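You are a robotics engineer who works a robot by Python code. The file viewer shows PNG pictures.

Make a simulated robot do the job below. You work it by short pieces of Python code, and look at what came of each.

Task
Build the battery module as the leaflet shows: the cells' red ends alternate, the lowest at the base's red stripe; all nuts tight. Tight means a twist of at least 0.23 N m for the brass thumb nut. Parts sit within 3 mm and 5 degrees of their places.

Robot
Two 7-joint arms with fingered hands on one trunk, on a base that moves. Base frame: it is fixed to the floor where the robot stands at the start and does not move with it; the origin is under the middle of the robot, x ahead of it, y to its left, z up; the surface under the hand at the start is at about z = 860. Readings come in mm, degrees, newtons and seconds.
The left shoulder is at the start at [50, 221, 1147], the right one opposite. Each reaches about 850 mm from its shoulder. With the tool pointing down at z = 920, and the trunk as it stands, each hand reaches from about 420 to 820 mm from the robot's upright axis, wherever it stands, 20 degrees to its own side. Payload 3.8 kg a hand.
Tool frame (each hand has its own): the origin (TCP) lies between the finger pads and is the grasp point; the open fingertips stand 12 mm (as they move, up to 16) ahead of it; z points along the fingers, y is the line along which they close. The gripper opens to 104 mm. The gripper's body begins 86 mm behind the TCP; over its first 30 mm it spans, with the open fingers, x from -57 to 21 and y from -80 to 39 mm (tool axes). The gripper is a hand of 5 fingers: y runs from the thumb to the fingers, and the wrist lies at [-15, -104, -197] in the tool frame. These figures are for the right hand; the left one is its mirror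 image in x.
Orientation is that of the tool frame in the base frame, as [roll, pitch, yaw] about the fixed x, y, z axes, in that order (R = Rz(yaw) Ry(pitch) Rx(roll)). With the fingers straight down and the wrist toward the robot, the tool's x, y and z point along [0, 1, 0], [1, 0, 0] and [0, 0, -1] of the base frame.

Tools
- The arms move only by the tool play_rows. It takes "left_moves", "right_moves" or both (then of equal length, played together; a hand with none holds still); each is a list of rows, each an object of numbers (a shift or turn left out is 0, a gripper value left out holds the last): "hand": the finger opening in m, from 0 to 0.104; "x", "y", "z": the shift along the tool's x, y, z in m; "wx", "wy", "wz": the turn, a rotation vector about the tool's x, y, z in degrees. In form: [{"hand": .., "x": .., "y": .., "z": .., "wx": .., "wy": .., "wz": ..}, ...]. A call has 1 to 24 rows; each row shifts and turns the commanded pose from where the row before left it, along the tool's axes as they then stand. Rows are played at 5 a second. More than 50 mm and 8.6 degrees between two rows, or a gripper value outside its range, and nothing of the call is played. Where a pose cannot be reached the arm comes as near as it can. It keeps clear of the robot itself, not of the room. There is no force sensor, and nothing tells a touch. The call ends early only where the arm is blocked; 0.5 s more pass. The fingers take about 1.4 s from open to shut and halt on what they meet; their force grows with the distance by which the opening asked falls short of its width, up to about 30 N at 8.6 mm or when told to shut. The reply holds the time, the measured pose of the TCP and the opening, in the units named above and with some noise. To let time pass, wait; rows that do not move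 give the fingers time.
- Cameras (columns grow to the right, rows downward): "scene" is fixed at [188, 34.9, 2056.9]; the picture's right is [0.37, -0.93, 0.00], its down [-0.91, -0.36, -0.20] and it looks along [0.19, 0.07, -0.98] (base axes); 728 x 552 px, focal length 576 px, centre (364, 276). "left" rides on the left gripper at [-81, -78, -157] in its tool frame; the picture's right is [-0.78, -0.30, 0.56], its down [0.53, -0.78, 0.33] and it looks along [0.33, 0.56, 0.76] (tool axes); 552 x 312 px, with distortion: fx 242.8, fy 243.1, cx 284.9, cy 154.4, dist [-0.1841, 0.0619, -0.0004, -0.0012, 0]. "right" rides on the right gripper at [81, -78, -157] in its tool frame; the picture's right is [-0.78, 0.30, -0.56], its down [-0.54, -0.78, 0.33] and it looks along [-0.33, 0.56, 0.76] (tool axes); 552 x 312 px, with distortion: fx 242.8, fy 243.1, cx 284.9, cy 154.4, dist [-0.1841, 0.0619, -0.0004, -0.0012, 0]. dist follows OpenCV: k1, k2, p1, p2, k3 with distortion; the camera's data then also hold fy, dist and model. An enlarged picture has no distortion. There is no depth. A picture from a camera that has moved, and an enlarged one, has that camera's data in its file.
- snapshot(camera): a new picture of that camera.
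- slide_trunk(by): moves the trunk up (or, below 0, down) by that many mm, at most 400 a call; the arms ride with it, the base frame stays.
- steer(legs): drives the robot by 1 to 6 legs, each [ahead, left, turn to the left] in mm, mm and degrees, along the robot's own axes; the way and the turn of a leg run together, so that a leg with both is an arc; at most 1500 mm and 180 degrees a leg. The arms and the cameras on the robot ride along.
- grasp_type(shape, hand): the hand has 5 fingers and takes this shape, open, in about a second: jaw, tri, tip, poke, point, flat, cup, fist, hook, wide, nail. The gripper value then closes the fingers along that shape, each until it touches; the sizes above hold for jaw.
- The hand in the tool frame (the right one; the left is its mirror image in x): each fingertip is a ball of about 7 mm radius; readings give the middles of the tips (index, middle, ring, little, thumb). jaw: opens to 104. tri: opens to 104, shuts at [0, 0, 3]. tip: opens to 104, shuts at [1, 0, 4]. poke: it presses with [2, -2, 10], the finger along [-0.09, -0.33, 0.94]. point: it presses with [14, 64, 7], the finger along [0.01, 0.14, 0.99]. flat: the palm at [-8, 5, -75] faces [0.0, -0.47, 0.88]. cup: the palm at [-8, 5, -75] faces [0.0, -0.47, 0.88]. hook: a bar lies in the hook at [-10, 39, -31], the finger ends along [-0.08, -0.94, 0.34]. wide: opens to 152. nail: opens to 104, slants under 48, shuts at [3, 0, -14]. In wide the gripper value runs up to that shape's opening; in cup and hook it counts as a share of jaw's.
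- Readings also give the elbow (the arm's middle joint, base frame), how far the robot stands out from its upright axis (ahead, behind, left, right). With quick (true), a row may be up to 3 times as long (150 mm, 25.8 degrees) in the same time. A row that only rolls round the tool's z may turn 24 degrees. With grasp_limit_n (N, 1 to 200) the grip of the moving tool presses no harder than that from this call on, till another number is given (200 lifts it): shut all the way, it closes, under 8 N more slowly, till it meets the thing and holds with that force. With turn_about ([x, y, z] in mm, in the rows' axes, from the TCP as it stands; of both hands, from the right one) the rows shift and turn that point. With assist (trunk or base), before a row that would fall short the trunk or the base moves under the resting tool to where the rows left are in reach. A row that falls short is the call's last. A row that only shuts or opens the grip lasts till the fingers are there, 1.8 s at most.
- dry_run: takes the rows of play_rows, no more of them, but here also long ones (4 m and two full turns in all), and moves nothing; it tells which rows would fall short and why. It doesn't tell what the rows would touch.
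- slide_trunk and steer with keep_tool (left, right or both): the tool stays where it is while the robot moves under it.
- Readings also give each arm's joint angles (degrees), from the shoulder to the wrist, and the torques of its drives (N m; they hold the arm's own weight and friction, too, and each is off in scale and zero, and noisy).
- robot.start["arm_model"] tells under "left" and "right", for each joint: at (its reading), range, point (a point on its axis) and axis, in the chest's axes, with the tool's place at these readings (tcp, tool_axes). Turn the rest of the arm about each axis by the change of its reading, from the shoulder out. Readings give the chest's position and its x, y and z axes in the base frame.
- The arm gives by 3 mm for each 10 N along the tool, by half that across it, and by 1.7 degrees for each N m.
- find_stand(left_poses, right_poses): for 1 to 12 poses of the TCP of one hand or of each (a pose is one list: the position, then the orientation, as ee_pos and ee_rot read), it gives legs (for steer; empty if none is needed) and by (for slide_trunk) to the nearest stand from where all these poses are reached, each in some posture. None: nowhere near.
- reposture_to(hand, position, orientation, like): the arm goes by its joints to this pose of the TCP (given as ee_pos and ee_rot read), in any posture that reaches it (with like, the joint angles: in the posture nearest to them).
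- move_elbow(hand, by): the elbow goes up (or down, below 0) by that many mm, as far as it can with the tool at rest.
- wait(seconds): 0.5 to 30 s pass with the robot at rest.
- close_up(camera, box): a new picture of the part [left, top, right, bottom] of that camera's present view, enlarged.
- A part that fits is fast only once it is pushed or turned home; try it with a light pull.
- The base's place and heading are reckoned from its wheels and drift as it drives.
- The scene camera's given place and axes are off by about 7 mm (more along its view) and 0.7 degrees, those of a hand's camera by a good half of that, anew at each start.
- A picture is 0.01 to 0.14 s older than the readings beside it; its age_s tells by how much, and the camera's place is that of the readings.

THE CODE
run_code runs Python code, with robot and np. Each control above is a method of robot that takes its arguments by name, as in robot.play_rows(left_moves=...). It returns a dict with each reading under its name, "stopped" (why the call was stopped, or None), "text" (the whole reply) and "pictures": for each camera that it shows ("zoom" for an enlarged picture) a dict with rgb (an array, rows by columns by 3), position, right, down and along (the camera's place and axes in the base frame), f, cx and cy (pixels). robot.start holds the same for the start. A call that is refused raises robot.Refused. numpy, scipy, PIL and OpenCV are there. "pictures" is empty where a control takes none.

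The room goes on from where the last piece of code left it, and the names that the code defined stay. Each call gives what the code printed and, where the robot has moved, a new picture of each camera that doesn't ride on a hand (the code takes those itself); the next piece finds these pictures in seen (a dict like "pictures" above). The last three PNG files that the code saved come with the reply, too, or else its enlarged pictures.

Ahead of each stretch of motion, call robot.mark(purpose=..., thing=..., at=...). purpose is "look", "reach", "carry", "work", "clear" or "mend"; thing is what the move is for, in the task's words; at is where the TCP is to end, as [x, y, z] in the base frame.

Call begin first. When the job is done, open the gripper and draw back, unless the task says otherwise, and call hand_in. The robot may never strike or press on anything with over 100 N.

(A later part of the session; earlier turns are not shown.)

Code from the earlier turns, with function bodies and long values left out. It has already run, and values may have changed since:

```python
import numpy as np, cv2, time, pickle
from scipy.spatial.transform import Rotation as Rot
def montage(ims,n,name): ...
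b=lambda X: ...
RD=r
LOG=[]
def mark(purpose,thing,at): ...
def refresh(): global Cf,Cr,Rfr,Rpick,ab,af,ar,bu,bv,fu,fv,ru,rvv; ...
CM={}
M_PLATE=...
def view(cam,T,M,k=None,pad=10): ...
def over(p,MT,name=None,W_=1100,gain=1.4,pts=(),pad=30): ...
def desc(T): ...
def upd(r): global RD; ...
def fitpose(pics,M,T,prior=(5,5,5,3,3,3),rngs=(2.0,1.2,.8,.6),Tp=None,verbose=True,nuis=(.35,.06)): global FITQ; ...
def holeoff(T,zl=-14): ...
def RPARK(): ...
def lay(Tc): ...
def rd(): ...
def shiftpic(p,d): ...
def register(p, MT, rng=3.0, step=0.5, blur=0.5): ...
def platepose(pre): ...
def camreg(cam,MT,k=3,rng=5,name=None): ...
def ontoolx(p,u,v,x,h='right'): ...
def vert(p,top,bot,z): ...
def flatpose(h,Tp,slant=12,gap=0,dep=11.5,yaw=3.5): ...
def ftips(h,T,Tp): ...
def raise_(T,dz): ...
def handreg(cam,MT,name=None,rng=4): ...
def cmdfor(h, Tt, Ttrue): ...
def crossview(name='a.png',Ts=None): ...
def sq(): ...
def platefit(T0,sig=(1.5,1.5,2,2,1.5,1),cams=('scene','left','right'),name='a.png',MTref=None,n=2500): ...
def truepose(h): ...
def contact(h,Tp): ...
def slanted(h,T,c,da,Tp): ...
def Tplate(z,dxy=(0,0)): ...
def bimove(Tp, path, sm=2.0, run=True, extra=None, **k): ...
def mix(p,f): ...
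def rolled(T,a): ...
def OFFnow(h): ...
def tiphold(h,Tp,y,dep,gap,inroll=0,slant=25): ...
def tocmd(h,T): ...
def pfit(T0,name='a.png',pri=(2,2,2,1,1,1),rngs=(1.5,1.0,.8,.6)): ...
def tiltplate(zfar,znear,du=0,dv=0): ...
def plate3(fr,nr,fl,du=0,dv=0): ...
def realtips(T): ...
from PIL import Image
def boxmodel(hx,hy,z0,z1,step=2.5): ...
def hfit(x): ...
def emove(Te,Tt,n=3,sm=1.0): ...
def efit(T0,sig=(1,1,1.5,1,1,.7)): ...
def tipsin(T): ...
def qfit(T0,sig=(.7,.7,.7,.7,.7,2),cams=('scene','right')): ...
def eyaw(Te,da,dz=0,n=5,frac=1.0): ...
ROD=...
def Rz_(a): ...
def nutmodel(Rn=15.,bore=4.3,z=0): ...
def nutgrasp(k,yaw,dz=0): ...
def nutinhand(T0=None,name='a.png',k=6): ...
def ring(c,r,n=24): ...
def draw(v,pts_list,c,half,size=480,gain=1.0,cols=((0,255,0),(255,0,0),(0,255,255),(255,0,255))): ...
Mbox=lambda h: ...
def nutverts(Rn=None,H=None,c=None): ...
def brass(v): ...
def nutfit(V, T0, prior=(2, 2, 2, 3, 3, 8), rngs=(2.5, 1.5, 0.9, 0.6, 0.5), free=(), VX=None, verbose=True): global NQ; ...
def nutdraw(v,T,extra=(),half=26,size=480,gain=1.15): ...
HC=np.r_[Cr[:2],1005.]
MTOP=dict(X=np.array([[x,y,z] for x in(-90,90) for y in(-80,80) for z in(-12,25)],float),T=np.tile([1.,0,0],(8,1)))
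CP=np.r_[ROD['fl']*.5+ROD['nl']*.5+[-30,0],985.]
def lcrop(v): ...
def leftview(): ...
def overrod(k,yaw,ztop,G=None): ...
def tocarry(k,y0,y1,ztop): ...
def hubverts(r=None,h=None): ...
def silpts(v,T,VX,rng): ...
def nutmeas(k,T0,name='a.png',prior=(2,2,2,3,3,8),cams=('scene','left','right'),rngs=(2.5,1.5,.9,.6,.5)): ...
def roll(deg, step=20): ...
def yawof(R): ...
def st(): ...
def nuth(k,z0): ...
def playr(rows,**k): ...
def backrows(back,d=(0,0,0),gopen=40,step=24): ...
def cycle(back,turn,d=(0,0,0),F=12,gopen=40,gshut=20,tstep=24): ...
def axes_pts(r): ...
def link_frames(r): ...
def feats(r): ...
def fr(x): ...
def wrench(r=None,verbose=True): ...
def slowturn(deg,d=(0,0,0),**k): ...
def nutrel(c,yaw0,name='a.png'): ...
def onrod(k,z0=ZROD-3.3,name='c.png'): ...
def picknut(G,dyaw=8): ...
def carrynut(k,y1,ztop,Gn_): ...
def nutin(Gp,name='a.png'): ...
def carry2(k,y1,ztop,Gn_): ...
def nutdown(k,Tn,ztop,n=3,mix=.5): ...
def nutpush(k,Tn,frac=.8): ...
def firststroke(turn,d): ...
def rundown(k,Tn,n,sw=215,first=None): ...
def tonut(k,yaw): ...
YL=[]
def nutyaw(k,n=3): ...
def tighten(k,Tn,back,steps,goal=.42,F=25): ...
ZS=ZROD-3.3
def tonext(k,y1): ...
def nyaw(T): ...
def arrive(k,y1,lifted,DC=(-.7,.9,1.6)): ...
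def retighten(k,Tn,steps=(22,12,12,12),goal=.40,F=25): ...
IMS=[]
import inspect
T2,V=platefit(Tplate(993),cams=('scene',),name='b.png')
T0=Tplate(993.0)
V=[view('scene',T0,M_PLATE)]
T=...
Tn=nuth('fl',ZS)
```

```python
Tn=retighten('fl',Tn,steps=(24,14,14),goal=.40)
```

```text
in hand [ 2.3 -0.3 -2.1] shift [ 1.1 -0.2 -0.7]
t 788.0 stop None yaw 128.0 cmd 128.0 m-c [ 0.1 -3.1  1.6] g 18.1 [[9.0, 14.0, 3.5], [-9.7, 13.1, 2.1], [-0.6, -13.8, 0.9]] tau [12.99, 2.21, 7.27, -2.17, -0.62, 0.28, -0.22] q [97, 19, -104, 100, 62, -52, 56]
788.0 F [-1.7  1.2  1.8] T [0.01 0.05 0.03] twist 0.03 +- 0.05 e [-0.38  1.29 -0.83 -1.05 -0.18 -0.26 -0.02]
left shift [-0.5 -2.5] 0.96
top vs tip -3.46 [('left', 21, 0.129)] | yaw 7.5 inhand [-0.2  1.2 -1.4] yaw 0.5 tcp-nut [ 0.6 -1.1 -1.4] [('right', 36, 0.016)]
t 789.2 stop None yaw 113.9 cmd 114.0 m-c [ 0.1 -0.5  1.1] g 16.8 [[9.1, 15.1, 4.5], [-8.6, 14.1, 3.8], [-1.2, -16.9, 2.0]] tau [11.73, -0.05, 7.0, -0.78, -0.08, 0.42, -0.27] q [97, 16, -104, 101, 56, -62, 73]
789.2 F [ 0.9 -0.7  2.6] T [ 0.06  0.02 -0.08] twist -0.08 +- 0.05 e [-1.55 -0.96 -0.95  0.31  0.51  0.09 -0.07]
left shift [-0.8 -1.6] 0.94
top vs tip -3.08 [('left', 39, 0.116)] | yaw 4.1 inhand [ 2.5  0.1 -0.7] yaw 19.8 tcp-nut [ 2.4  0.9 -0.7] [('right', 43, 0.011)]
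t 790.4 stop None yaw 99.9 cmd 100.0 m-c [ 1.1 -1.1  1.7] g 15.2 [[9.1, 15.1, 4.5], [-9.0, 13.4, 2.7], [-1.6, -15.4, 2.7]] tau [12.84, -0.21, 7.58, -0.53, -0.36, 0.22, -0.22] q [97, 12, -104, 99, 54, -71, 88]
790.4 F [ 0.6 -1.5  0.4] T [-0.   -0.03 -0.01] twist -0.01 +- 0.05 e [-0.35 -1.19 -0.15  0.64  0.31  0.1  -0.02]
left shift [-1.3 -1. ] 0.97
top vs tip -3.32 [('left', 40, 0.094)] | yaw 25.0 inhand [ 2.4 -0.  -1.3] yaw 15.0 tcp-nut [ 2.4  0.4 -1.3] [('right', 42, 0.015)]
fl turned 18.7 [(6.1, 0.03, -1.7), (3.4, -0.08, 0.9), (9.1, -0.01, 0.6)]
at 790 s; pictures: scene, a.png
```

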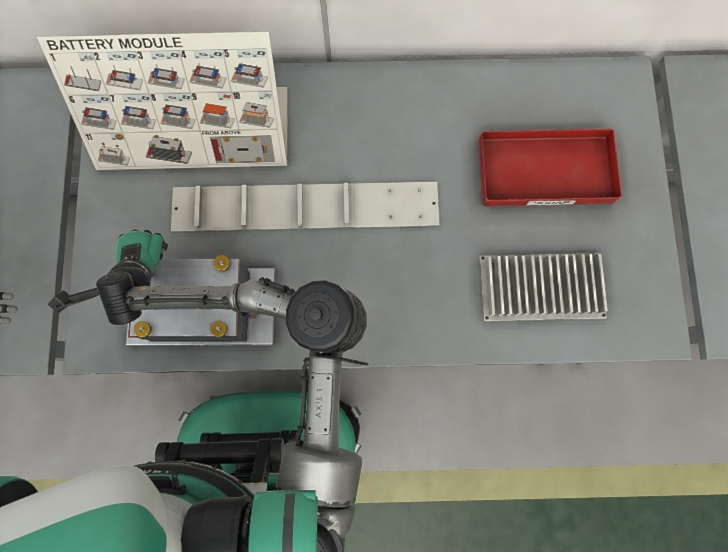

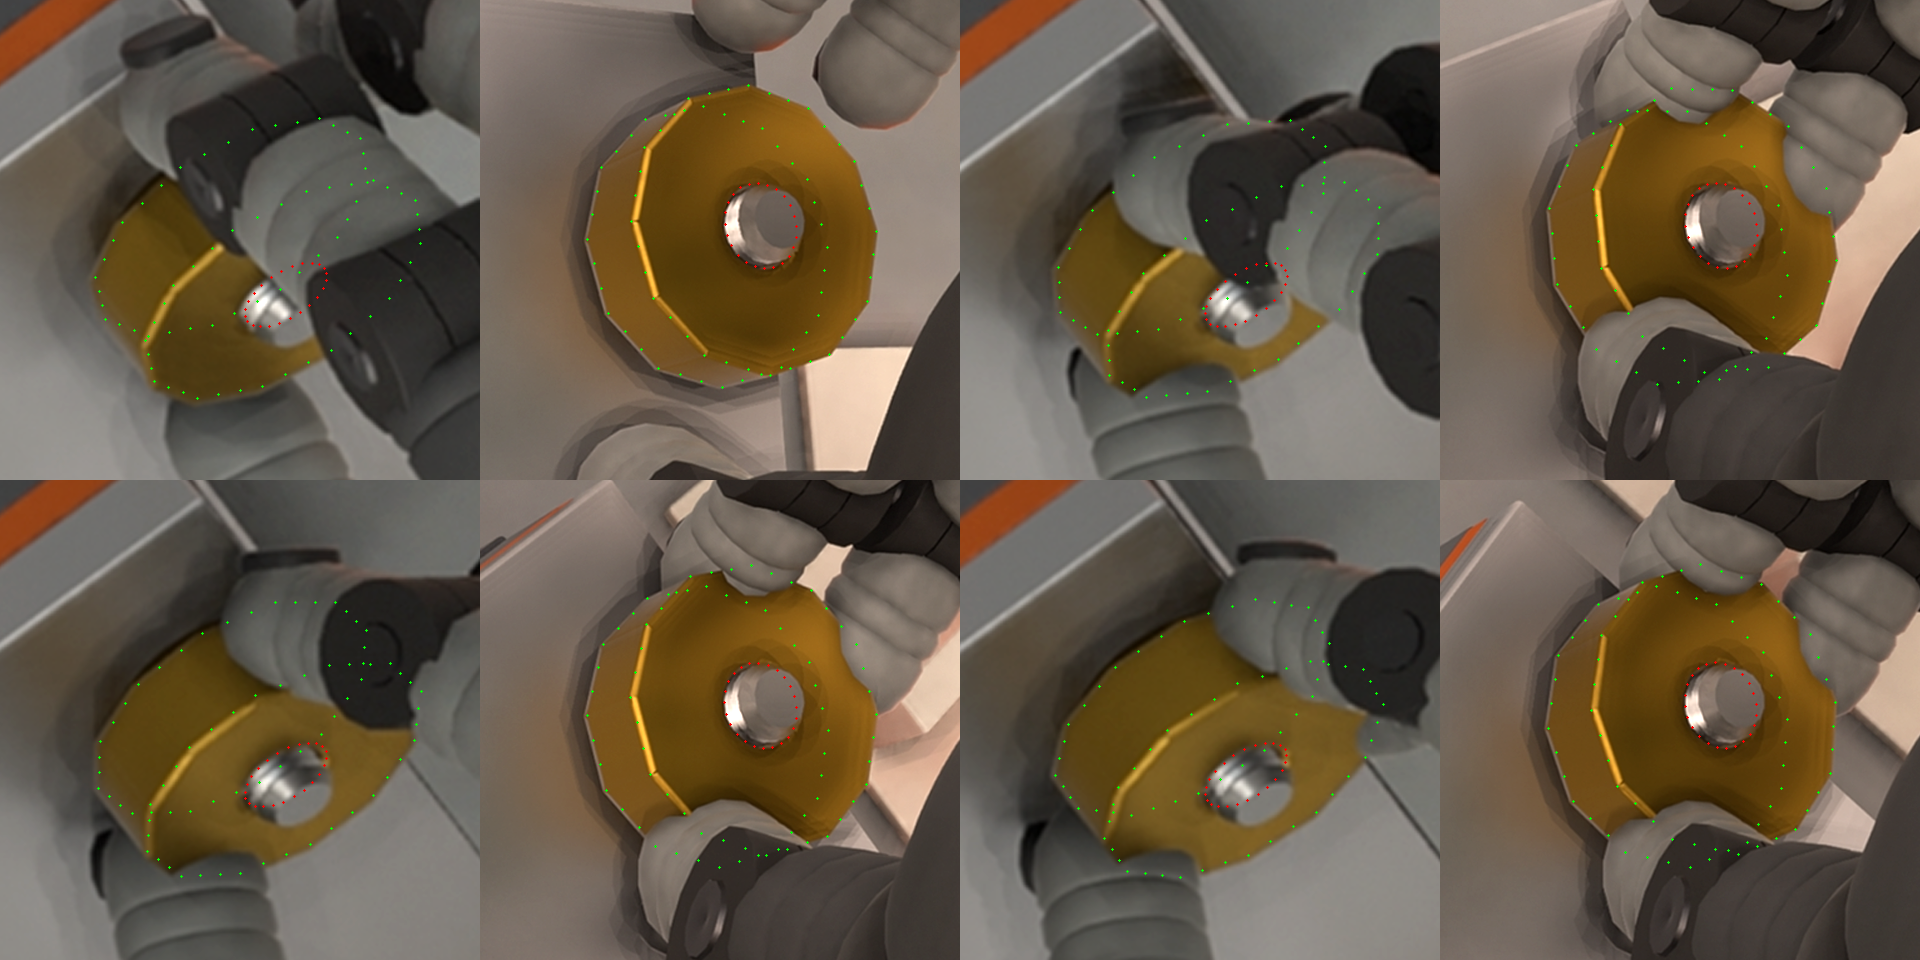

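```python
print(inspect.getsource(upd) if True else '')
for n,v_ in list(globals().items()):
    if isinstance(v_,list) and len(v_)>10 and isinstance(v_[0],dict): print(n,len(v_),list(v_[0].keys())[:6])
print(RD['text'])
```

```text
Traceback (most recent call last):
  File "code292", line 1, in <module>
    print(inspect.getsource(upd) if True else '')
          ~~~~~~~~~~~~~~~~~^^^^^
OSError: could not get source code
at 790 s; pictures: none, as the robot has not moved
```

```python
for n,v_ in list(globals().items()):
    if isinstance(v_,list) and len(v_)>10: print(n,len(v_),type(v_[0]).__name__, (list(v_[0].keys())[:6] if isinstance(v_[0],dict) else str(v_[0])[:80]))
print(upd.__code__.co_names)
print(RD['text'])
```

```text
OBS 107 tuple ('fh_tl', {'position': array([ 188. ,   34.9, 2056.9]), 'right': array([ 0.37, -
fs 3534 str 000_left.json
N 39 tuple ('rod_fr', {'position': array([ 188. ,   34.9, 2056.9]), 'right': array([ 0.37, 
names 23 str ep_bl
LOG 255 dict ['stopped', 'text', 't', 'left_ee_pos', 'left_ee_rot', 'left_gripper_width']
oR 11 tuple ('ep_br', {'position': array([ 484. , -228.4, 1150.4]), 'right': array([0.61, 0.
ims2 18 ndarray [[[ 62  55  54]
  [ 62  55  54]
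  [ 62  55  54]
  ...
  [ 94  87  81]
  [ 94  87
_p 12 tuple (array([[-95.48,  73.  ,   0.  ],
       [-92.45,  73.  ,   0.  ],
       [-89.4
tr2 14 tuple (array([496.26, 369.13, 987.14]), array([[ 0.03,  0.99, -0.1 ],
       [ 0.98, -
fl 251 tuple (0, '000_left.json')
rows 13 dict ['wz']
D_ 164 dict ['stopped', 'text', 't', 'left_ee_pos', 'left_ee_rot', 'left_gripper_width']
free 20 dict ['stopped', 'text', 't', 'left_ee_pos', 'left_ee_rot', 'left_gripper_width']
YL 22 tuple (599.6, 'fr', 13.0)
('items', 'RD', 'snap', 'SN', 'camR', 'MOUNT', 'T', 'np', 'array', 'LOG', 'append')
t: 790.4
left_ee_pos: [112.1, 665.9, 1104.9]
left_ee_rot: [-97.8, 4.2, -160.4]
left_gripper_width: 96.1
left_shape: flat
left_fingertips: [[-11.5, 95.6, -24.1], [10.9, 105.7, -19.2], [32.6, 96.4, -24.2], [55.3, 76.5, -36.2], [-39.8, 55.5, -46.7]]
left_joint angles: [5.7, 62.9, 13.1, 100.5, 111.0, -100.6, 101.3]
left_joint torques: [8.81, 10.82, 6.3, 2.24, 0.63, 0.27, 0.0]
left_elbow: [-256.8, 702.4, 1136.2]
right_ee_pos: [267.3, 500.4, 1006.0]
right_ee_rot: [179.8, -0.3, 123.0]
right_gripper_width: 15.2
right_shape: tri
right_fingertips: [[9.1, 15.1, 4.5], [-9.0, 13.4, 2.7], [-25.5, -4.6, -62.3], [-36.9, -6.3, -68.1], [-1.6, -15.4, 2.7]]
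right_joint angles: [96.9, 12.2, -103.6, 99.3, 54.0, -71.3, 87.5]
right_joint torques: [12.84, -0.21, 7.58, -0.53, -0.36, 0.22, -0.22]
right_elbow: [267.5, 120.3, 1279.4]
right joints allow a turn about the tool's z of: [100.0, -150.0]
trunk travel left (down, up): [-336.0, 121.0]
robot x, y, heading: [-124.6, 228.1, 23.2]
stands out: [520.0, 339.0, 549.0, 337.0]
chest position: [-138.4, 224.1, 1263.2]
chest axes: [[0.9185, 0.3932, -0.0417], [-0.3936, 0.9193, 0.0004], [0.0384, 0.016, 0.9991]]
at 790 s; pictures: none, as the robot has not moved
```

```python
for r in LOG:
    if r['t']>575 and r.get('right_shape')=='tri':
        p=b(np.array(r['right_ee_pos'])) if False else None
        w=wrench(r,verbose=False); ft=np.array(r['right_fingertips'])[[0,1,4]]
        R=Rot.from_euler('xyz',r['right_ee_rot'],degrees=True).as_matrix()
        print(r['t'],np.round(r['right_ee_pos']).astype(int),'yaw',round(r['right_ee_rot'][2]),'g',r['right_gripper_width'],ft.round(1).tolist(),'F',w[:3].round(0),'tw %.2f'%w[5])
```

```text
4.6], [-1.5, -19.1, 3.4]] F [1. 1. 0.] tw 0.12
591.5 [ 151  458 1006] yaw 140 g 20.2 [[8.9, 16.3, 3.7], [-8.3, 16.0, 3.8], [-1.5, -19.1, 3.4]] F [ 1. -0. -0.] tw 0.10
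592.6 [ 152  457 1007] yaw 116 g 19.9 [[7.9, 15.9, 4.4], [-8.3, 16.0, 3.8], [-2.5, -19.3, 3.5]] F [ 1. -0. -1.] tw 0.31
593.8 [ 151  457 1008] yaw 99 g 20.0 [[8.5, 15.9, 3.5], [-9.1, 15.9, 4.3], [-3.5, -19.0, 1.4]] F [ 2. -1. -0.] tw 0.51
595.5 [ 151  458 1008] yaw 99 g 42.9 [[8.7, 28.1, 3.7], [-9.1, 28.1, 3.6], [0.2, -28.3, 1.9]] F [-0. -0. -0.] tw 0.00
599.6 [628 130 901] yaw 98 g 42.5 [[8.9, 28.3, 4.2], [-9.8, 29.6, 3.9], [-0.3, -29.2, 2.6]] F [-0.  0.  0.] tw 0.02
600.8 [628 130 878] yaw 98 g 36.7 [[9.7, 26.4, 4.6], [-9.2, 24.7, 3.2], [0.4, -25.9, 3.5]] F [0. 1. 1.] tw 0.02
602.1 [628 130 878] yaw 98 g 25.4 [[8.9, 19.2, 2.3], [-8.9, 18.8, 3.0], [-0.6, -17.9, 1.6]] F [ 0.  1. -0.] tw 0.01
603.4 [621 136 916] yaw 112 g 23.4 [[9.1, 18.7, 4.2], [-9.9, 18.6, 3.9], [-0.2, -19.7, 2.5]] F [-0.  0. -0.] tw -0.05
607.7 [ 266  506 1030] yaw -107 g 23.6 [[9.1, 18.7, 4.2], [-9.9, 18.6, 3.9], [-0.2, -19.7, 2.5]] F [-0.  0. -0.] tw -0.04
608.8 [ 267  502 1028] yaw -107 g 23.2 [[8.9, 18.0, 3.9], [-9.9, 18.6, 3.9], [-0.2, -19.7, 2.5]] F [ 0.  0. -0.] tw -0.00
610.7 [ 266  502 1012] yaw -107 g 23.6 [[8.9, 18.0, 3.9], [-9.9, 18.6, 3.9], [0.2, -20.3, 2.6]] F [-1. -0.  5.] tw 0.02
613.8 [ 266  504 1012] yaw 53 g 22.8 [[8.9, 18.0, 3.9], [-8.8, 19.1, 4.0], [0.3, -19.5, 2.7]] F [ 1. -0.  1.] tw 0.05
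620.9 [ 267  504 1010] yaw 53 g 23.2 [[8.1, 17.6, 4.1], [-8.8, 19.1, 4.0], [1.5, -20.0, 1.8]] F [-1.  0. -1.] tw -0.00
628.2 [ 266  504 1010] yaw 53 g 21.4 [[9.9, 18.8, 3.6], [-8.8, 16.8, 4.5], [0.1, -18.8, 3.9]] F [ 2. -1.  0.] tw 0.05
635.7 [ 267  503 1010] yaw 53 g 22.6 [[9.1, 16.9, 4.1], [-9.2, 17.8, 3.2], [0.8, -19.9, 2.1]] F [-1. -1. -2.] tw 0.02
643.2 [ 266  502 1009] yaw 53 g 20.6 [[8.9, 17.9, 4.4], [-8.8, 17.5, 4.5], [0.8, -19.9, 2.1]] F [ 2. -3.  0.] tw 0.11
650.6 [ 267  504 1008] yaw 53 g 23.4 [[9.1, 16.9, 4.3], [-9.1, 18.7, 3.8], [0.8, -19.9, 2.1]] F [-0. -2. -0.] tw 0.02
657.6 [ 265  505 1006] yaw 53 g 23.9 [[8.1, 17.3, 3.8], [-8.5, 18.1, 2.8], [-1.0, -19.9, 2.0]] F [1. 1. 0.] tw 0.04
664.1 [ 266  505 1007] yaw 128 g 19.3 [[7.7, 16.5, 3.6], [-8.7, 16.4, 4.0], [0.3, -18.9, 3.4]] F [-1.  1.  0.] tw 0.02
665.1 [ 266  505 1007] yaw 103 g 20.4 [[8.6, 14.5, 2.4], [-7.6, 18.2, 3.7], [-3.4, -19.3, 3.0]] F [-3. -0. -2.] tw 0.22
666.2 [ 268  506 1008] yaw 78 g 19.7 [[9.4, 14.8, 3.5], [-8.1, 19.1, 4.8], [-3.4, -19.3, 3.0]] F [-4. -1. -2.] tw 0.29
667.2 [ 268  506 1009] yaw 61 g 19.4 [[9.5, 15.3, 4.2], [-8.7, 17.7, 3.7], [-0.9, -19.1, 3.3]] F [-4. -0.  1.] tw 0.38
671.5 [ 264  504 1007] yaw 124 g 20.3 [[9.3, 14.7, 3.4], [-8.1, 19.4, 4.2], [-1.0, -18.0, 2.3]] F [-7. -2. -0.] tw 0.32
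672.5 [ 264  506 1008] yaw 110 g 20.7 [[9.3, 14.7, 3.4], [-9.3, 19.7, 4.4], [-2.2, -17.8, 1.9]] F [-10.  -3.  -1.] tw 0.46
674.0 [ 266  501 1007] yaw 110 g 43.0 [[8.9, 28.6, 3.5], [-8.7, 27.8, 3.7], [-0.3, -29.2, 3.4]] F [0. 0. 0.] tw -0.03
678.0 [639  82 901] yaw 98 g 43.1 [[9.1, 27.1, 4.2], [-8.7, 29.3, 3.9], [-0.7, -30.3, 3.2]] F [0. 1. 1.] tw 0.04
679.3 [639  81 879] yaw 98 g 38.2 [[9.1, 25.5, 4.4], [-9.2, 26.1, 4.9], [0.5, -26.1, 2.8]] F [0. 0. 0.] tw 0.05
680.8 [643  82 879] yaw 98 g 24.3 [[9.1, 17.6, 3.8], [-9.5, 19.1, 4.1], [0.8, -18.2, 1.5]] F [-0. -1. -0.] tw 0.00
682.3 [636  86 920] yaw 109 g 24.1 [[9.1, 17.6, 3.8], [-9.5, 19.1, 4.1], [0.8, -18.2, 1.5]] F [-0. -0. -1.] tw -0.02
687.4 [ 203  329 1028] yaw -72 g 24.1 [[9.1, 17.6, 3.8], [-8.5, 18.1, 3.5], [0.0, -18.7, 3.0]] F [ 0. -0. -1.] tw -0.05
688.5 [ 202  328 1027] yaw -72 g 24.4 [[9.1, 17.6, 3.8], [-8.6, 18.4, 3.8], [0.2, -19.3, 2.9]] F [-0. -0. -1.] tw 0.00
690.3 [ 203  326 1013] yaw -72 g 21.3 [[9.1, 17.6, 3.8], [-8.4, 16.5, 4.4], [0.6, -19.9, 3.1]] F [-1.  0.  3.] tw -0.01
693.4 [ 203  327 1012] yaw 88 g 20.8 [[8.8, 18.7, 3.8], [-7.6, 18.2, 5.0], [-1.2, -21.6, 3.1]] F [ 0. -0. -1.] tw 0.02
700.5 [ 202  328 1010] yaw 88 g 22.9 [[9.3, 17.6, 3.0], [-9.3, 18.3, 3.5], [0.4, -18.8, 2.8]] F [ 0. -1. -3.] tw 0.03
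708.2 [ 203  327 1010] yaw 88 g 22.9 [[9.4, 18.0, 2.7], [-8.9, 16.4, 4.5], [0.4, -18.8, 2.8]] F [ 1. -0. -2.] tw 0.05
716.0 [ 204  326 1010] yaw 88 g 21.8 [[7.6, 17.6, 3.5], [-8.2, 16.0, 4.1], [0.0, -20.4, 3.1]] F [ 1. -0.  2.] tw -0.01
723.3 [ 203  327 1007] yaw 88 g 23.2 [[8.6, 17.0, 4.2], [-8.8, 18.4, 2.7], [0.1, -19.5, 2.7]] F [ 0. -2. -1.] tw 0.13
730.8 [ 203  326 1008] yaw 88 g 23.4 [[9.6, 18.0, 3.9], [-9.2, 17.2, 3.0], [-0.8, -18.0, 3.3]] F [ 2. -1.  1.] tw 0.06
738.2 [ 202  327 1008] yaw 88 g 18.7 [[9.0, 16.4, 4.4], [-8.6, 15.8, 3.3], [-1.5, -16.3, 1.5]] F [ 2. -1. -2.] tw 0.01
744.6 [ 203  326 1007] yaw -167 g 22.1 [[9.4, 17.4, 3.1], [-8.3, 16.7, 2.1], [-3.3, -17.8, 1.7]] F [2. 3. 4.] tw 0.14
745.8 [ 203  326 1007] yaw 171 g 21.4 [[8.9, 16.8, 3.8], [-9.9, 16.1, 2.2], [-3.3, -17.8, 1.7]] F [2. 2. 1.] tw 0.17
746.8 [ 203  326 1008] yaw 150 g 21.2 [[7.8, 16.5, 3.3], [-9.6, 16.0, 2.1], [-3.3, -17.3, 2.0]] F [4. 2. 0.] tw 0.28
747.9 [ 203  326 1008] yaw 133 g 21.6 [[8.6, 16.7, 3.8], [-9.0, 17.6, 2.9], [-4.5, -18.3, 2.4]] F [5. 1. 1.] tw 0.45
749.3 [ 203  327 1006] yaw 132 g 43.0 [[8.1, 28.1, 4.3], [-7.9, 28.1, 4.3], [0.8, -29.2, 3.3]] F [-0. -0. -0.] tw -0.01
752.0 [ 319  373 1006] yaw 158 g 41.8 [[8.1, 28.1, 4.3], [-7.9, 28.1, 4.3], [0.8, -29.2, 3.3]] F [-0.  0.  0.] tw -0.02
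753.7 [ 317  373 1007] yaw 136 g 18.5 [[8.8, 16.9, 4.5], [-8.8, 17.8, 3.6], [-4.4, -17.6, 2.8]] F [-3.  2. -2.] tw 0.14
754.6 [ 319  372 1007] yaw 121 g 19.5 [[8.8, 16.9, 4.5], [-8.9, 15.8, 3.2], [-4.4, -17.6, 2.8]] F [ 3.  1. -2.] tw 0.21
755.5 [ 319  371 1006] yaw 107 g 18.8 [[8.2, 15.8, 3.0], [-7.7, 14.0, 3.0], [-0.7, -15.4, 2.5]] F [ 6.  1. -1.] tw 0.26
756.5 [ 319  371 1006] yaw 91 g 19.1 [[8.2, 15.8, 3.0], [-8.5, 13.5, 1.4], [-3.0, -14.6, 2.6]] F [ 6.  1. -2.] tw 0.31
760.6 [ 315  376 1006] yaw 133 g 20.9 [[9.2, 15.4, 3.5], [-8.5, 18.3, 4.2], [0.4, -17.0, 2.0]] F [-6.  2. -3.] tw 0.26
761.7 [ 314  376 1006] yaw 118 g 20.6 [[7.7, 14.4, 2.4], [-7.6, 19.9, 3.3], [-2.0, -16.6, 1.5]] F [-8.  2. -4.] tw 0.47
763.2 [ 318  374 1008] yaw 117 g 42.1 [[8.9, 28.3, 4.2], [-7.9, 28.3, 3.5], [-1.3, -29.8, 3.2]] F [ 0. -0.  0.] tw -0.03
766.1 [ 150  458 1008] yaw 158 g 42.2 [[8.9, 28.3, 4.2], [-7.9, 28.3, 3.5], [-1.3, -29.8, 3.2]] F [0. 1. 1.] tw 0.03
768.1 [ 148  459 1007] yaw 134 g 20.4 [[9.2, 13.8, 2.8], [-7.7, 18.7, 3.5], [-3.2, -18.3, 1.9]] F [-4.  1. -1.] tw 0.15
769.2 [ 150  463 1008] yaw 121 g 20.4 [[7.8, 12.7, 2.7], [-8.7, 18.5, 4.5], [-4.7, -18.6, 1.8]] F [-9. -0. -2.] tw 0.36
770.1 [ 150  467 1006] yaw 107 g 19.8 [[6.8, 8.7, 1.3], [-8.5, 17.3, 3.3], [10.2, -1.8, -2.2]] F [-16.  -4.  -3.] tw 0.25
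771.0 [ 152  466 1010] yaw 92 g 13.2 [[7.6, 8.7, 2.9], [-8.2, 18.2, 4.9], [8.6, -6.9, -0.5]] F [-15.  -3.   2.] tw 0.08
772.1 [ 151  458 1031] yaw 92 g 43.2 [[8.5, 28.9, 3.7], [-8.8, 28.7, 3.2], [0.1, -31.1, 2.7]] F [ 0. -0.  0.] tw -0.03
774.9 [ 267  503 1006] yaw 158 g 41.9 [[8.0, 27.4, 4.2], [-9.8, 27.6, 4.2], [-0.7, -29.4, 3.1]] F [ 0. -0.  1.] tw 0.02
776.8 [ 268  502 1006] yaw 136 g 19.0 [[9.2, 14.6, 3.0], [-9.7, 13.3, 3.2], [-1.4, -16.4, 1.9]] F [3. 1. 1.] tw -0.02
777.7 [ 268  501 1006] yaw 124 g 16.2 [[8.7, 13.8, 4.5], [-8.1, 13.9, 2.9], [-4.6, -14.8, 1.5]] F [ 2. -0. -1.] tw 0.08
779.4 [ 268  504 1006] yaw 112 g 17.7 [[9.2, 14.6, 3.7], [-9.4, 13.6, 2.5], [-0.8, -16.1, 3.3]] F [0. 1. 4.] tw -0.06
783.1 [ 266  502 1007] yaw 100 g 15.2 [[9.2, 14.6, 3.7], [-8.8, 14.1, 4.2], [-1.4, -16.9, 3.1]] F [2. 1. 4.] tw 0.04
786.0 [ 267  503 1005] yaw 175 g 42.1 [[8.9, 28.9, 3.7], [-9.0, 28.5, 3.2], [0.2, -29.0, 2.7]] F [ 0. -0.  1.] tw -0.06
788.0 [ 265  501 1007] yaw 151 g 18.1 [[9.0, 14.0, 3.5], [-9.7, 13.1, 2.1], [-0.6, -13.8, 0.9]] F [-2.  1.  2.] tw 0.03
789.2 [ 267  501 1006] yaw 137 g 16.8 [[9.1, 15.1, 4.5], [-8.6, 14.1, 3.8], [-1.2, -16.9, 2.0]] F [ 1. -1.  3.] tw -0.08
790.4 [ 267  500 1006] yaw 123 g 15.2 [[9.1, 15.1, 4.5], [-9.0, 13.4, 2.7], [-1.6, -15.4, 2.7]] F [ 1. -1.  0.] tw -0.01
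at 790 s; pictures: none, as the robot has not moved
```

```python
print(len(IMS))
L=IMS[-32:]
sh=[cv2.resize(i,(480,240),interpolation=cv2.INTER_AREA) for i in L]
for j,i in enumerate(sh): cv2.putText(i,str(len(IMS)-32+j),(5,20),0,.7,(255,255,255),2)
Image.fromarray(np.vstack([np.hstack(sh[i:i+4]) for i in range(0,32,4)])).save('a.png')
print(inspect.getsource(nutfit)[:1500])
```

```text
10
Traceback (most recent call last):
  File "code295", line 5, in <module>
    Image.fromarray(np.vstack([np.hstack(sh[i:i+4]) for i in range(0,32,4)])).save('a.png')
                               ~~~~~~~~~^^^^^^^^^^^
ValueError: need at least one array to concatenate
at 790 s; pictures: none, as the robot has not moved
```

```python
import json
VX=nutverts(); print(np.unique(np.round(np.c_[np.linalg.norm(VX[:,:2],axis=1),VX[:,2]],1),axis=0))
c=np.r_[ROD['fl'],ZS]
vr=view('right',(c-[0,0,8],np.eye(3)),Mbox(28),k=6); vl=view('left',(c-[0,0,8],np.eye(3)),Mbox(30),k=6)
print(vr['rgb'].shape,vl['rgb'].shape)
def big(v,s=1000,g=1.3):
    a=np.clip(v['rgb'].astype(float)*g,0,255).astype(np.uint8); h,w=a.shape[:2]; return cv2.resize(a,(s,int(s*h/w)),interpolation=cv2.INTER_CUBIC)
Image.fromarray(big(vr,1200,1.6)).save('a.png'); Image.fromarray(big(vl,1200,1.4)).save('b.png')
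```

```text
[[ 14.6 -10. ]
 [ 14.6   0. ]
 [ 15.   -9.6]
 [ 15.   -0.4]]
(811, 875, 3) (546, 618, 3)
at 790 s; pictures: a.png, b.png
```

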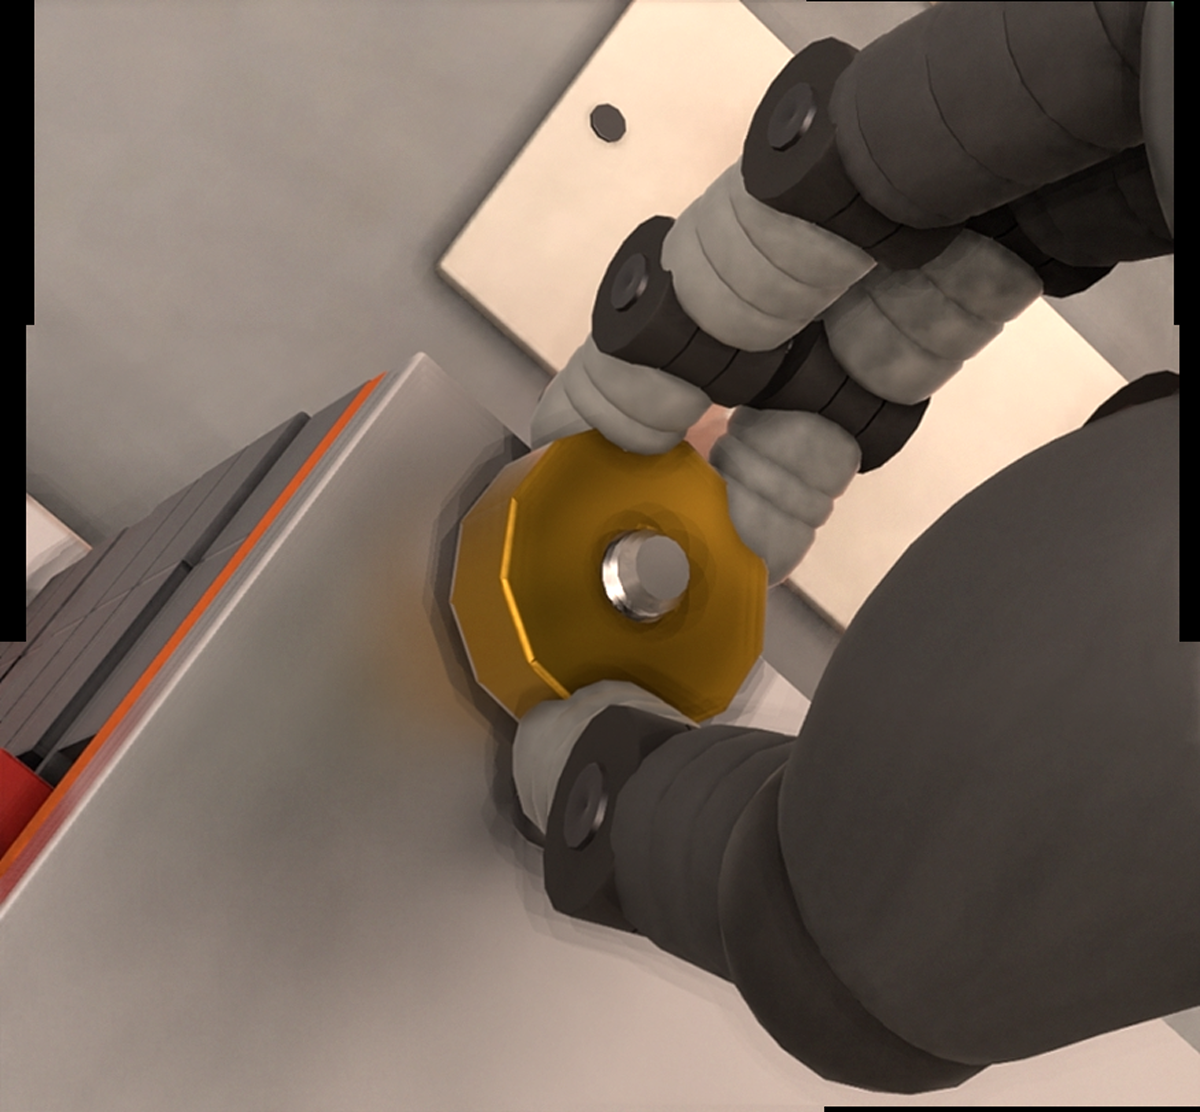

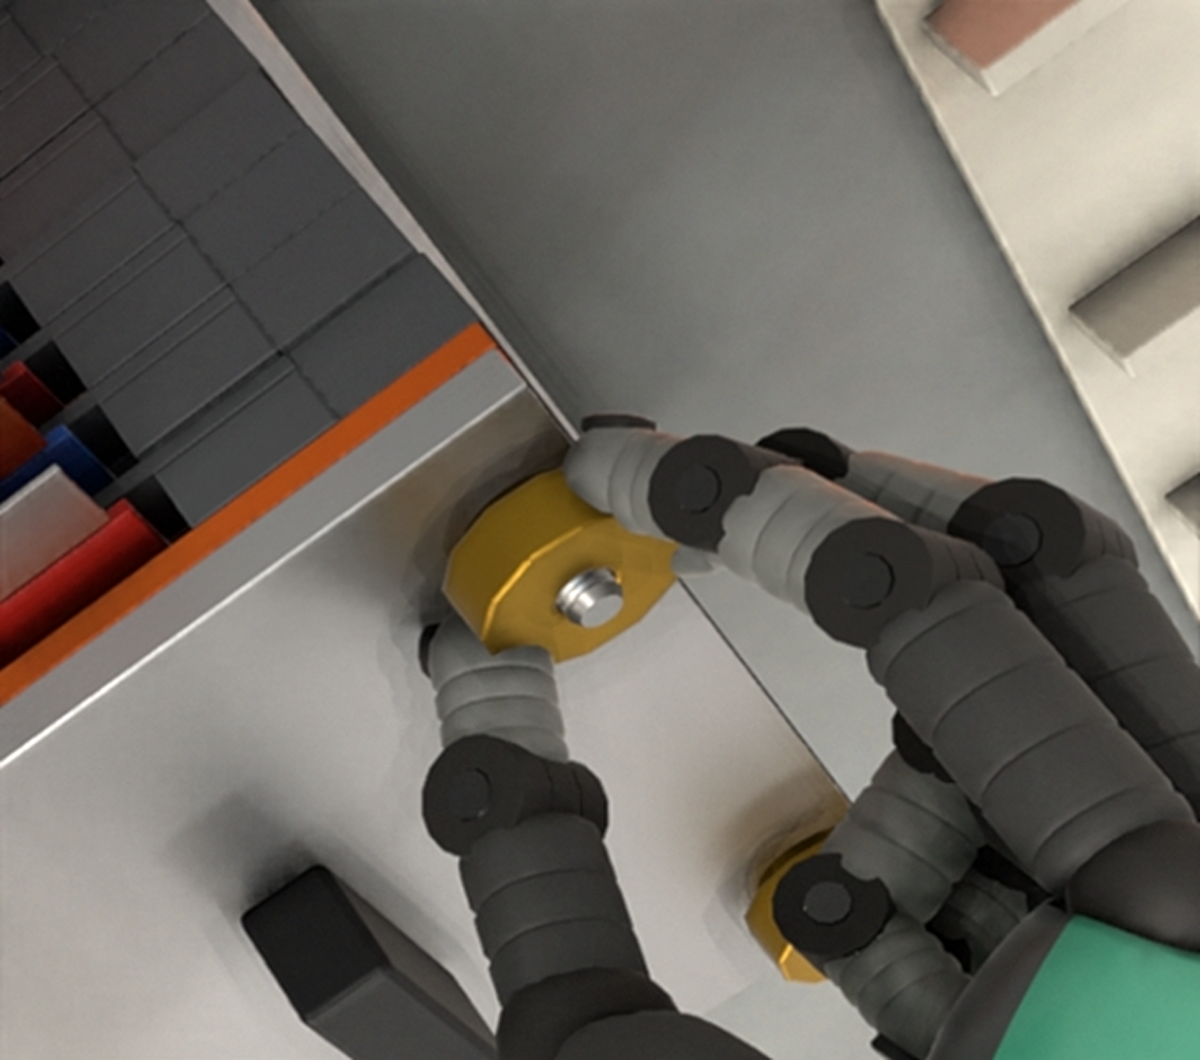

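```python
print(DTCP)
mark('work','brass thumb nut',CM['right'][0]+[0,0,2])
d=np.array([-DTCP[0]*.4,-DTCP[1]*.4,2.2])
playr(backrows(45,d,gopen=42)); w0=wrench(); Tn=nuth('fl',ZS)
for k in ('fr','nl','nr'): nutyaw(k,2)
```

```text
[ 2.38  0.43 -1.28]
t 793.0 stop None yaw 145.3 cmd 145.0 m-c [-1.2 -2.   0.3] g 42.5 [[9.0, 28.3, 4.4], [-9.6, 28.0, 4.8], [0.1, -28.6, 3.2]] tau [13.71, 0.84, 7.86, -0.88, -0.2, 0.7, -0.19] q [97, 21, -104, 97, 76, -43, 29]
793.0 F [ 0.1 -0.4  0.5] T [-0.01 -0.02  0.02] twist 0.02 +- 0.05 e [ 0.06 -0.01 -0.38  0.22  0.   -0.1   0.01]
left shift [-1.5 -0.9] 0.95
top vs tip -3.20 [('left', 35, 0.059)] | yaw 22.1 inhand [-0.7  0.3  0.6] yaw 3.2 tcp-nut [-0.2 -0.7  0.6] [('right', 64, 0.018)]
fr 793.0 [20.43 20.29] [('scene', 34, 0.015)]
nl 793.0 [4.8  4.38] [('scene', 72, 0.13)]
nr 793.0 [4.08 4.02] [('scene', 62, 0.091)]
at 793 s; pictures: scene, a.png
```

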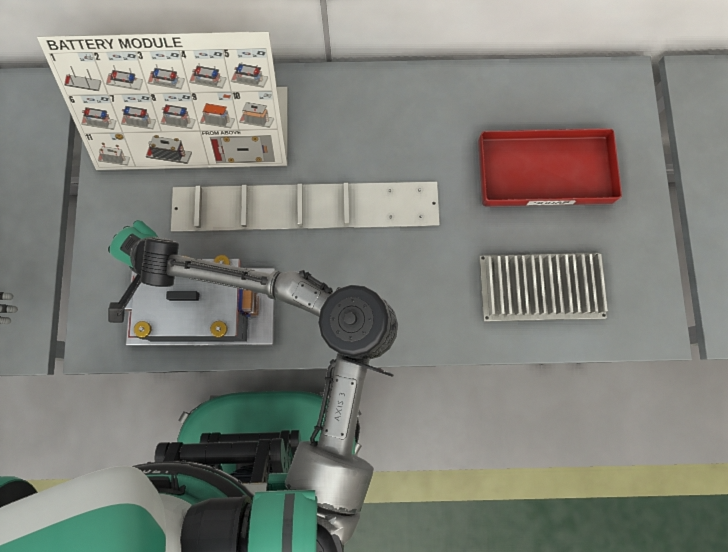

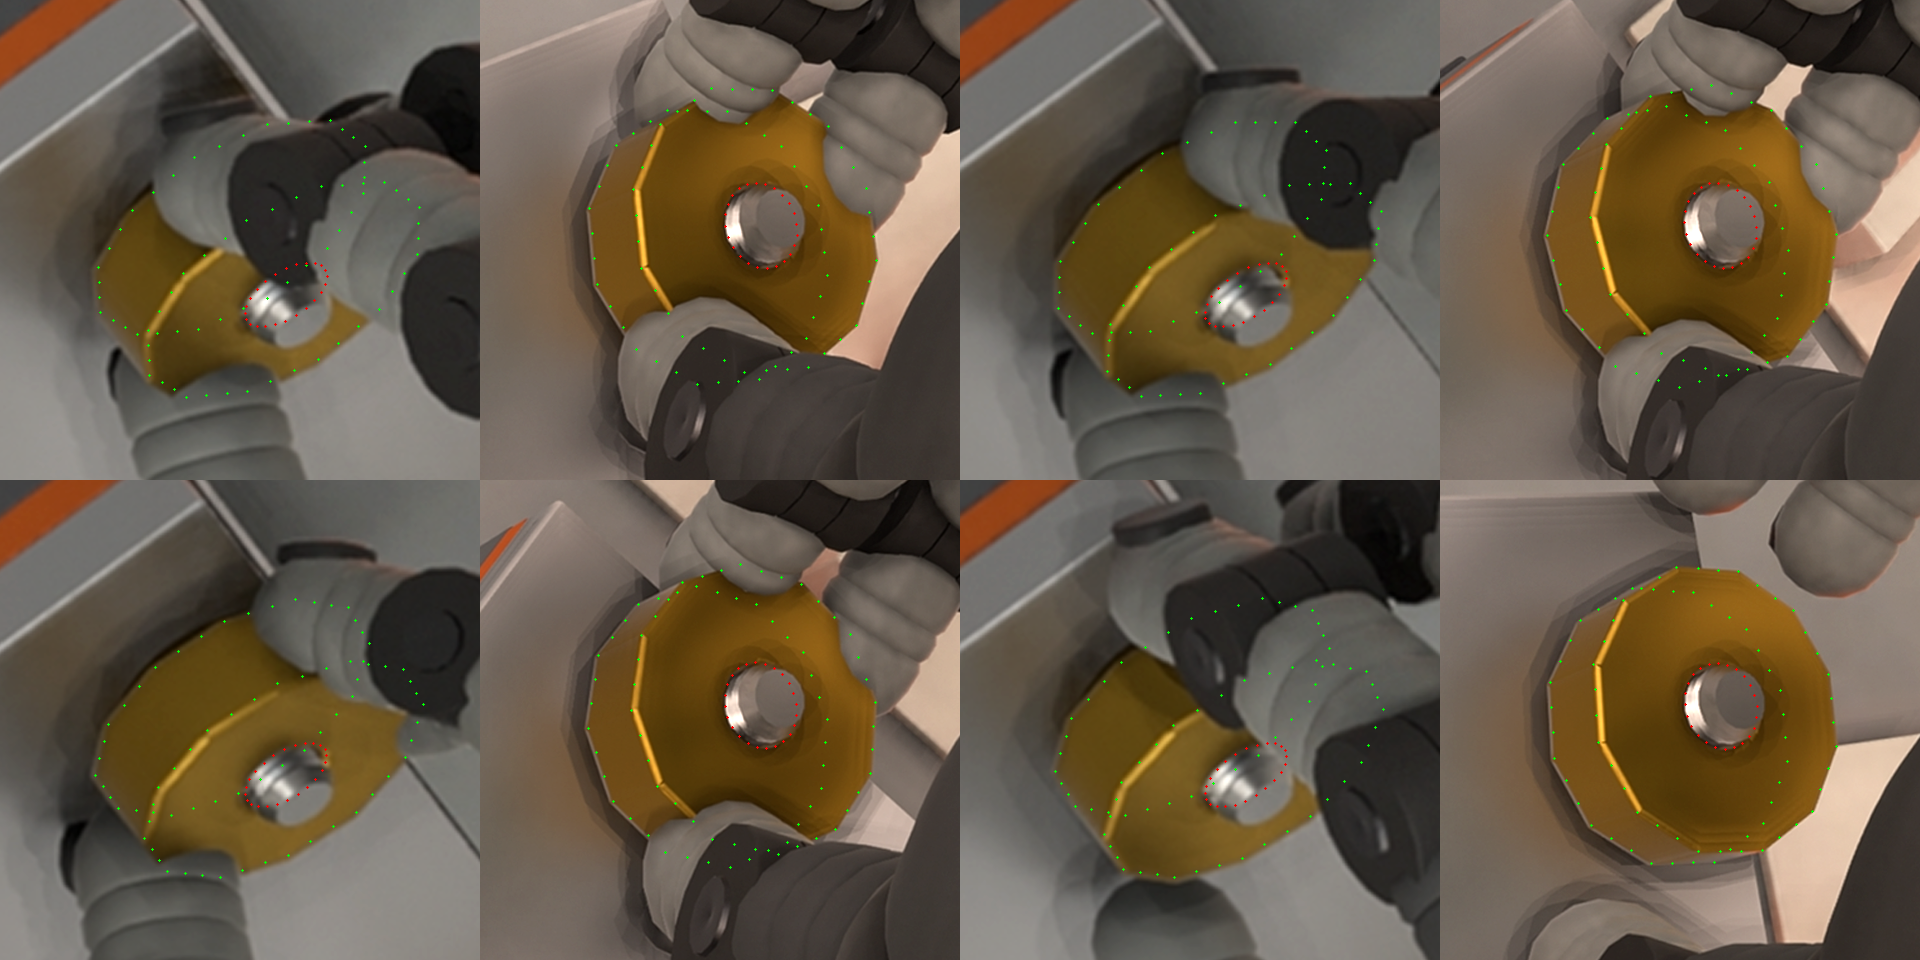

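```python
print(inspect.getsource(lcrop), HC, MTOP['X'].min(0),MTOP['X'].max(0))
def plate0():
    T0=Tplate(993.0); V=[view('scene',T0,M_PLATE)]; T=fitpose(V,M_PLATE,T0,(3,3,.05,.01,.01,2),nuis=(.8,.1)); print('plate',desc(T)); return T
plate0()
playr([{'x':-.0008,'hand':.034},{'hand':.016}],grasp_limit_n=25); w=wrench(); Tn=nuth('fl',ZS)
for k in ('fr','nl','nr'): nutyaw(k,2)
plate0();
```

```text
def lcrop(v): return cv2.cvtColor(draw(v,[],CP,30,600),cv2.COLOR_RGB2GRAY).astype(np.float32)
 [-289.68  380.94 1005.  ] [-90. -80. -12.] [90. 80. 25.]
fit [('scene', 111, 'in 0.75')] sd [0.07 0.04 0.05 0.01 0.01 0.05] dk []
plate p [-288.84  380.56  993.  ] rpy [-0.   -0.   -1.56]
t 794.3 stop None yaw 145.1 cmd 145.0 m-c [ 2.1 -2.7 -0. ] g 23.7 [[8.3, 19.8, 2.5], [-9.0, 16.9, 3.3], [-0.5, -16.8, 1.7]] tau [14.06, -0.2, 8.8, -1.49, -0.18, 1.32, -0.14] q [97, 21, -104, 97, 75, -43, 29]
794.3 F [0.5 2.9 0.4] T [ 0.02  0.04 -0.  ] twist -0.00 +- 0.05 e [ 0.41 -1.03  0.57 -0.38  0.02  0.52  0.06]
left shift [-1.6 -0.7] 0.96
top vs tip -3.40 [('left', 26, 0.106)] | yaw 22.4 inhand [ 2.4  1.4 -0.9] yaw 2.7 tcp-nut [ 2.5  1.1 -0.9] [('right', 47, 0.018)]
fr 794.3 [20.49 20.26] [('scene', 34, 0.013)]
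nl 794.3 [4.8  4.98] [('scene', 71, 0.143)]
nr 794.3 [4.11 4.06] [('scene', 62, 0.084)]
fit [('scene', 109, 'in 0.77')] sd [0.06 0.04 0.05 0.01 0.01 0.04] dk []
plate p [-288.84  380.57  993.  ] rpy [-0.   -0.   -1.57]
at 794 s; pictures: scene, a.png
```

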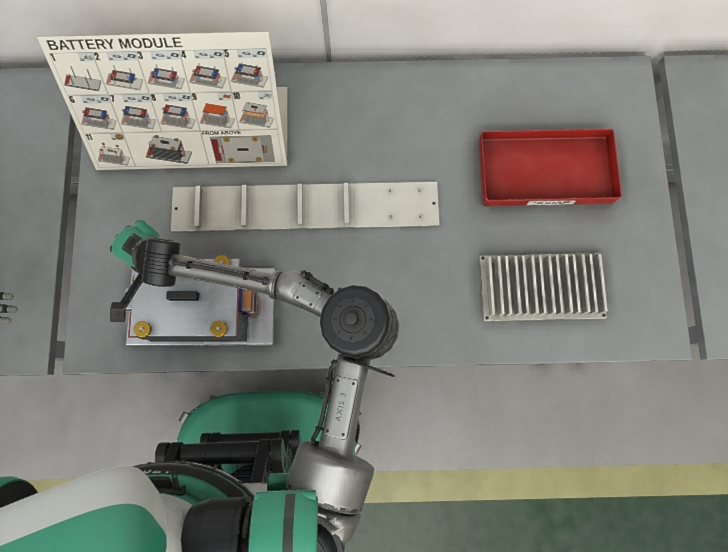

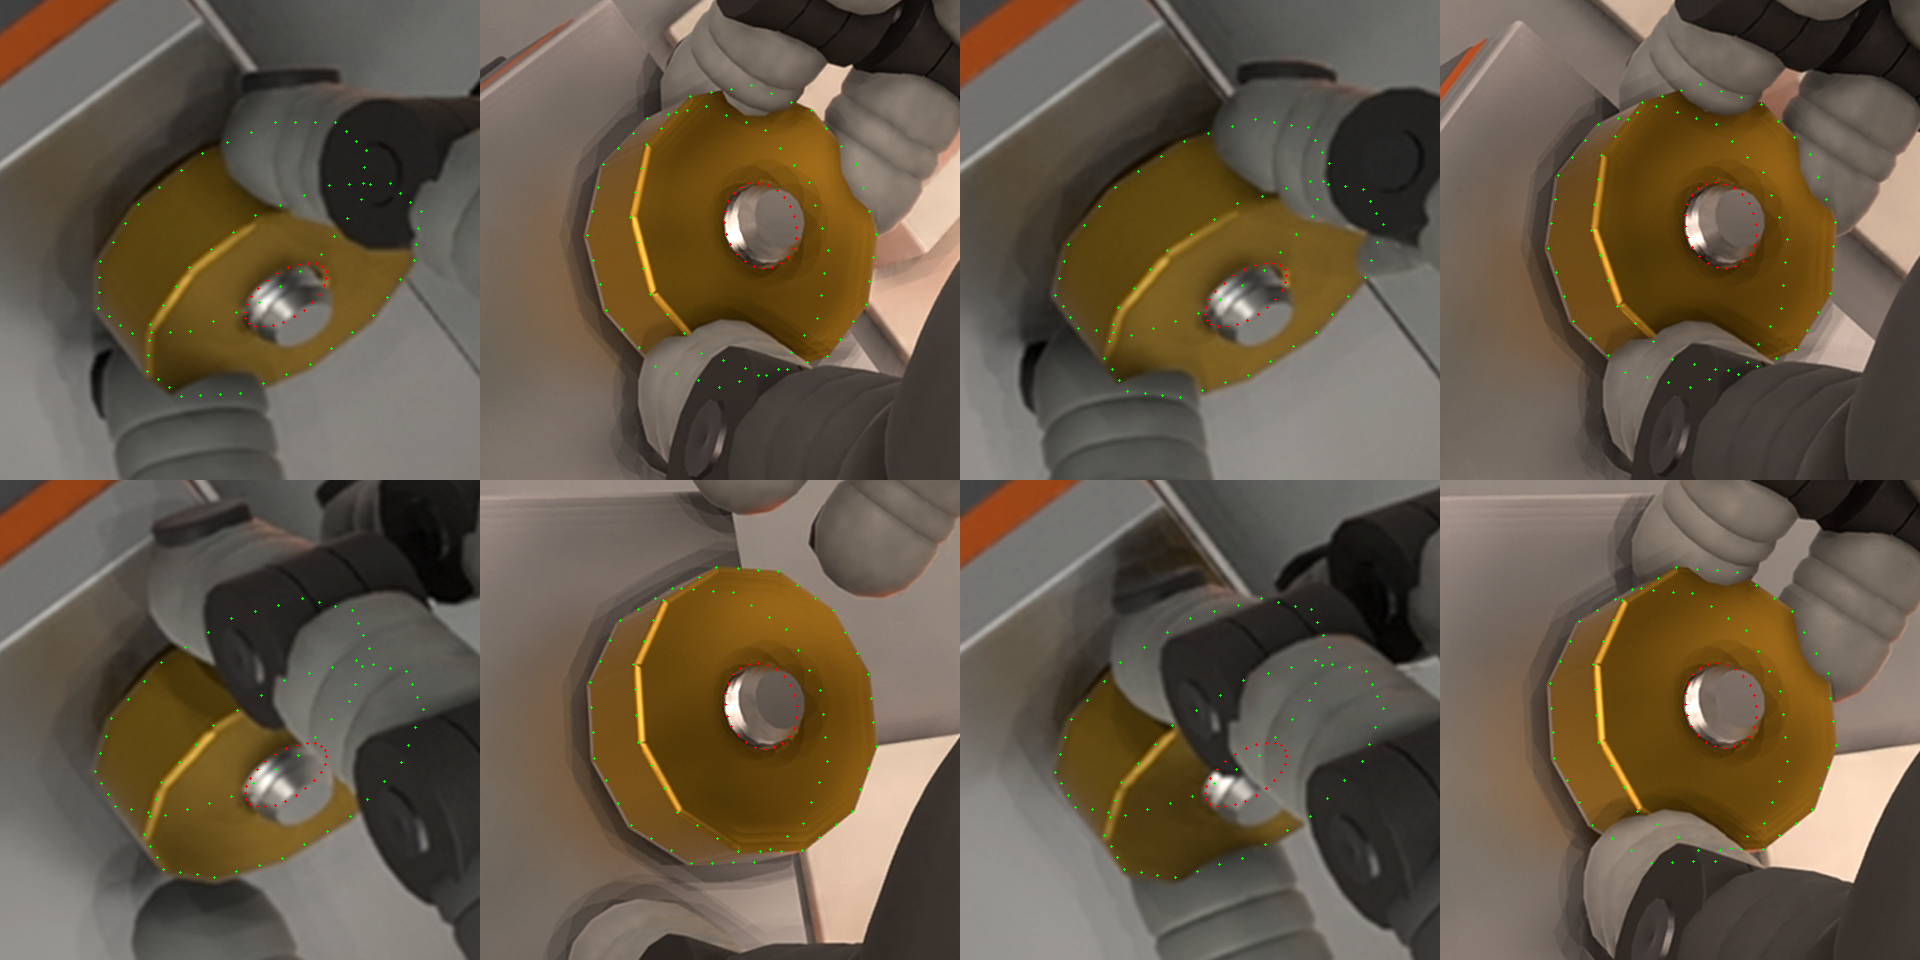

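```python
print(CP)
def step(k,a,d=(0,0,0),**kw):
    global Tn
    a0=nyaw(Tn); w=slowturn(a,d,**kw); Tn=nuth(k,ZS); print('>> nut turned %.1f of %.0f, twist %.2f'%((a0-nyaw(Tn)+8)%30-8,a,w[5]))
    for q in ('fr','nl','nr','fl'):
        if q!=k: nutyaw(q,1)
    plate0(); return w
w=step('fl',16)
```

```text
[-389.65  382.85  985.  ]
t 795.3 stop None yaw 129.6 cmd 129.0 m-c [-0.8 -2.8  0.6] g 22.2 [[9.2, 17.6, 3.0], [-9.1, 19.1, 3.0], [-5.6, -16.6, 2.0]] tau [14.76, 2.0, 8.83, -2.44, -0.88, 0.59, 0.05] q [97, 19, -104, 100, 62, -51, 54]
795.3 F [-1.1  2.5 -1. ] T [-0.02  0.    0.3 ] twist 0.30 +- 0.05 e [ 1.38  1.08  0.73 -1.3  -0.45  0.03  0.25]
left shift [-1.8 -2.1] 0.95
top vs tip -3.53 [('left', 34, 0.09)] | yaw 22.3 inhand [ 0.3  1.1 -0.4] yaw 17.3 tcp-nut [ 0.9 -0.6 -0.4] [('right', 49, 0.014)]
>> nut turned 0.1 of 16, twist 0.30
fr 795.3 [20.4] [('scene', 66, 0.031)]
nl 795.3 [5.32] [('scene', 71, 0.127)]
nr 795.3 [3.93] [('scene', 61, 0.09)]
fit [('scene', 169, 'in 0.73')] sd [0.06 0.04 0.05 0.01 0.01 0.03] dk []
plate p [-288.81  380.51  992.98] rpy [-0.  -0.  -1.6]
at 795 s; pictures: scene, a.png
```

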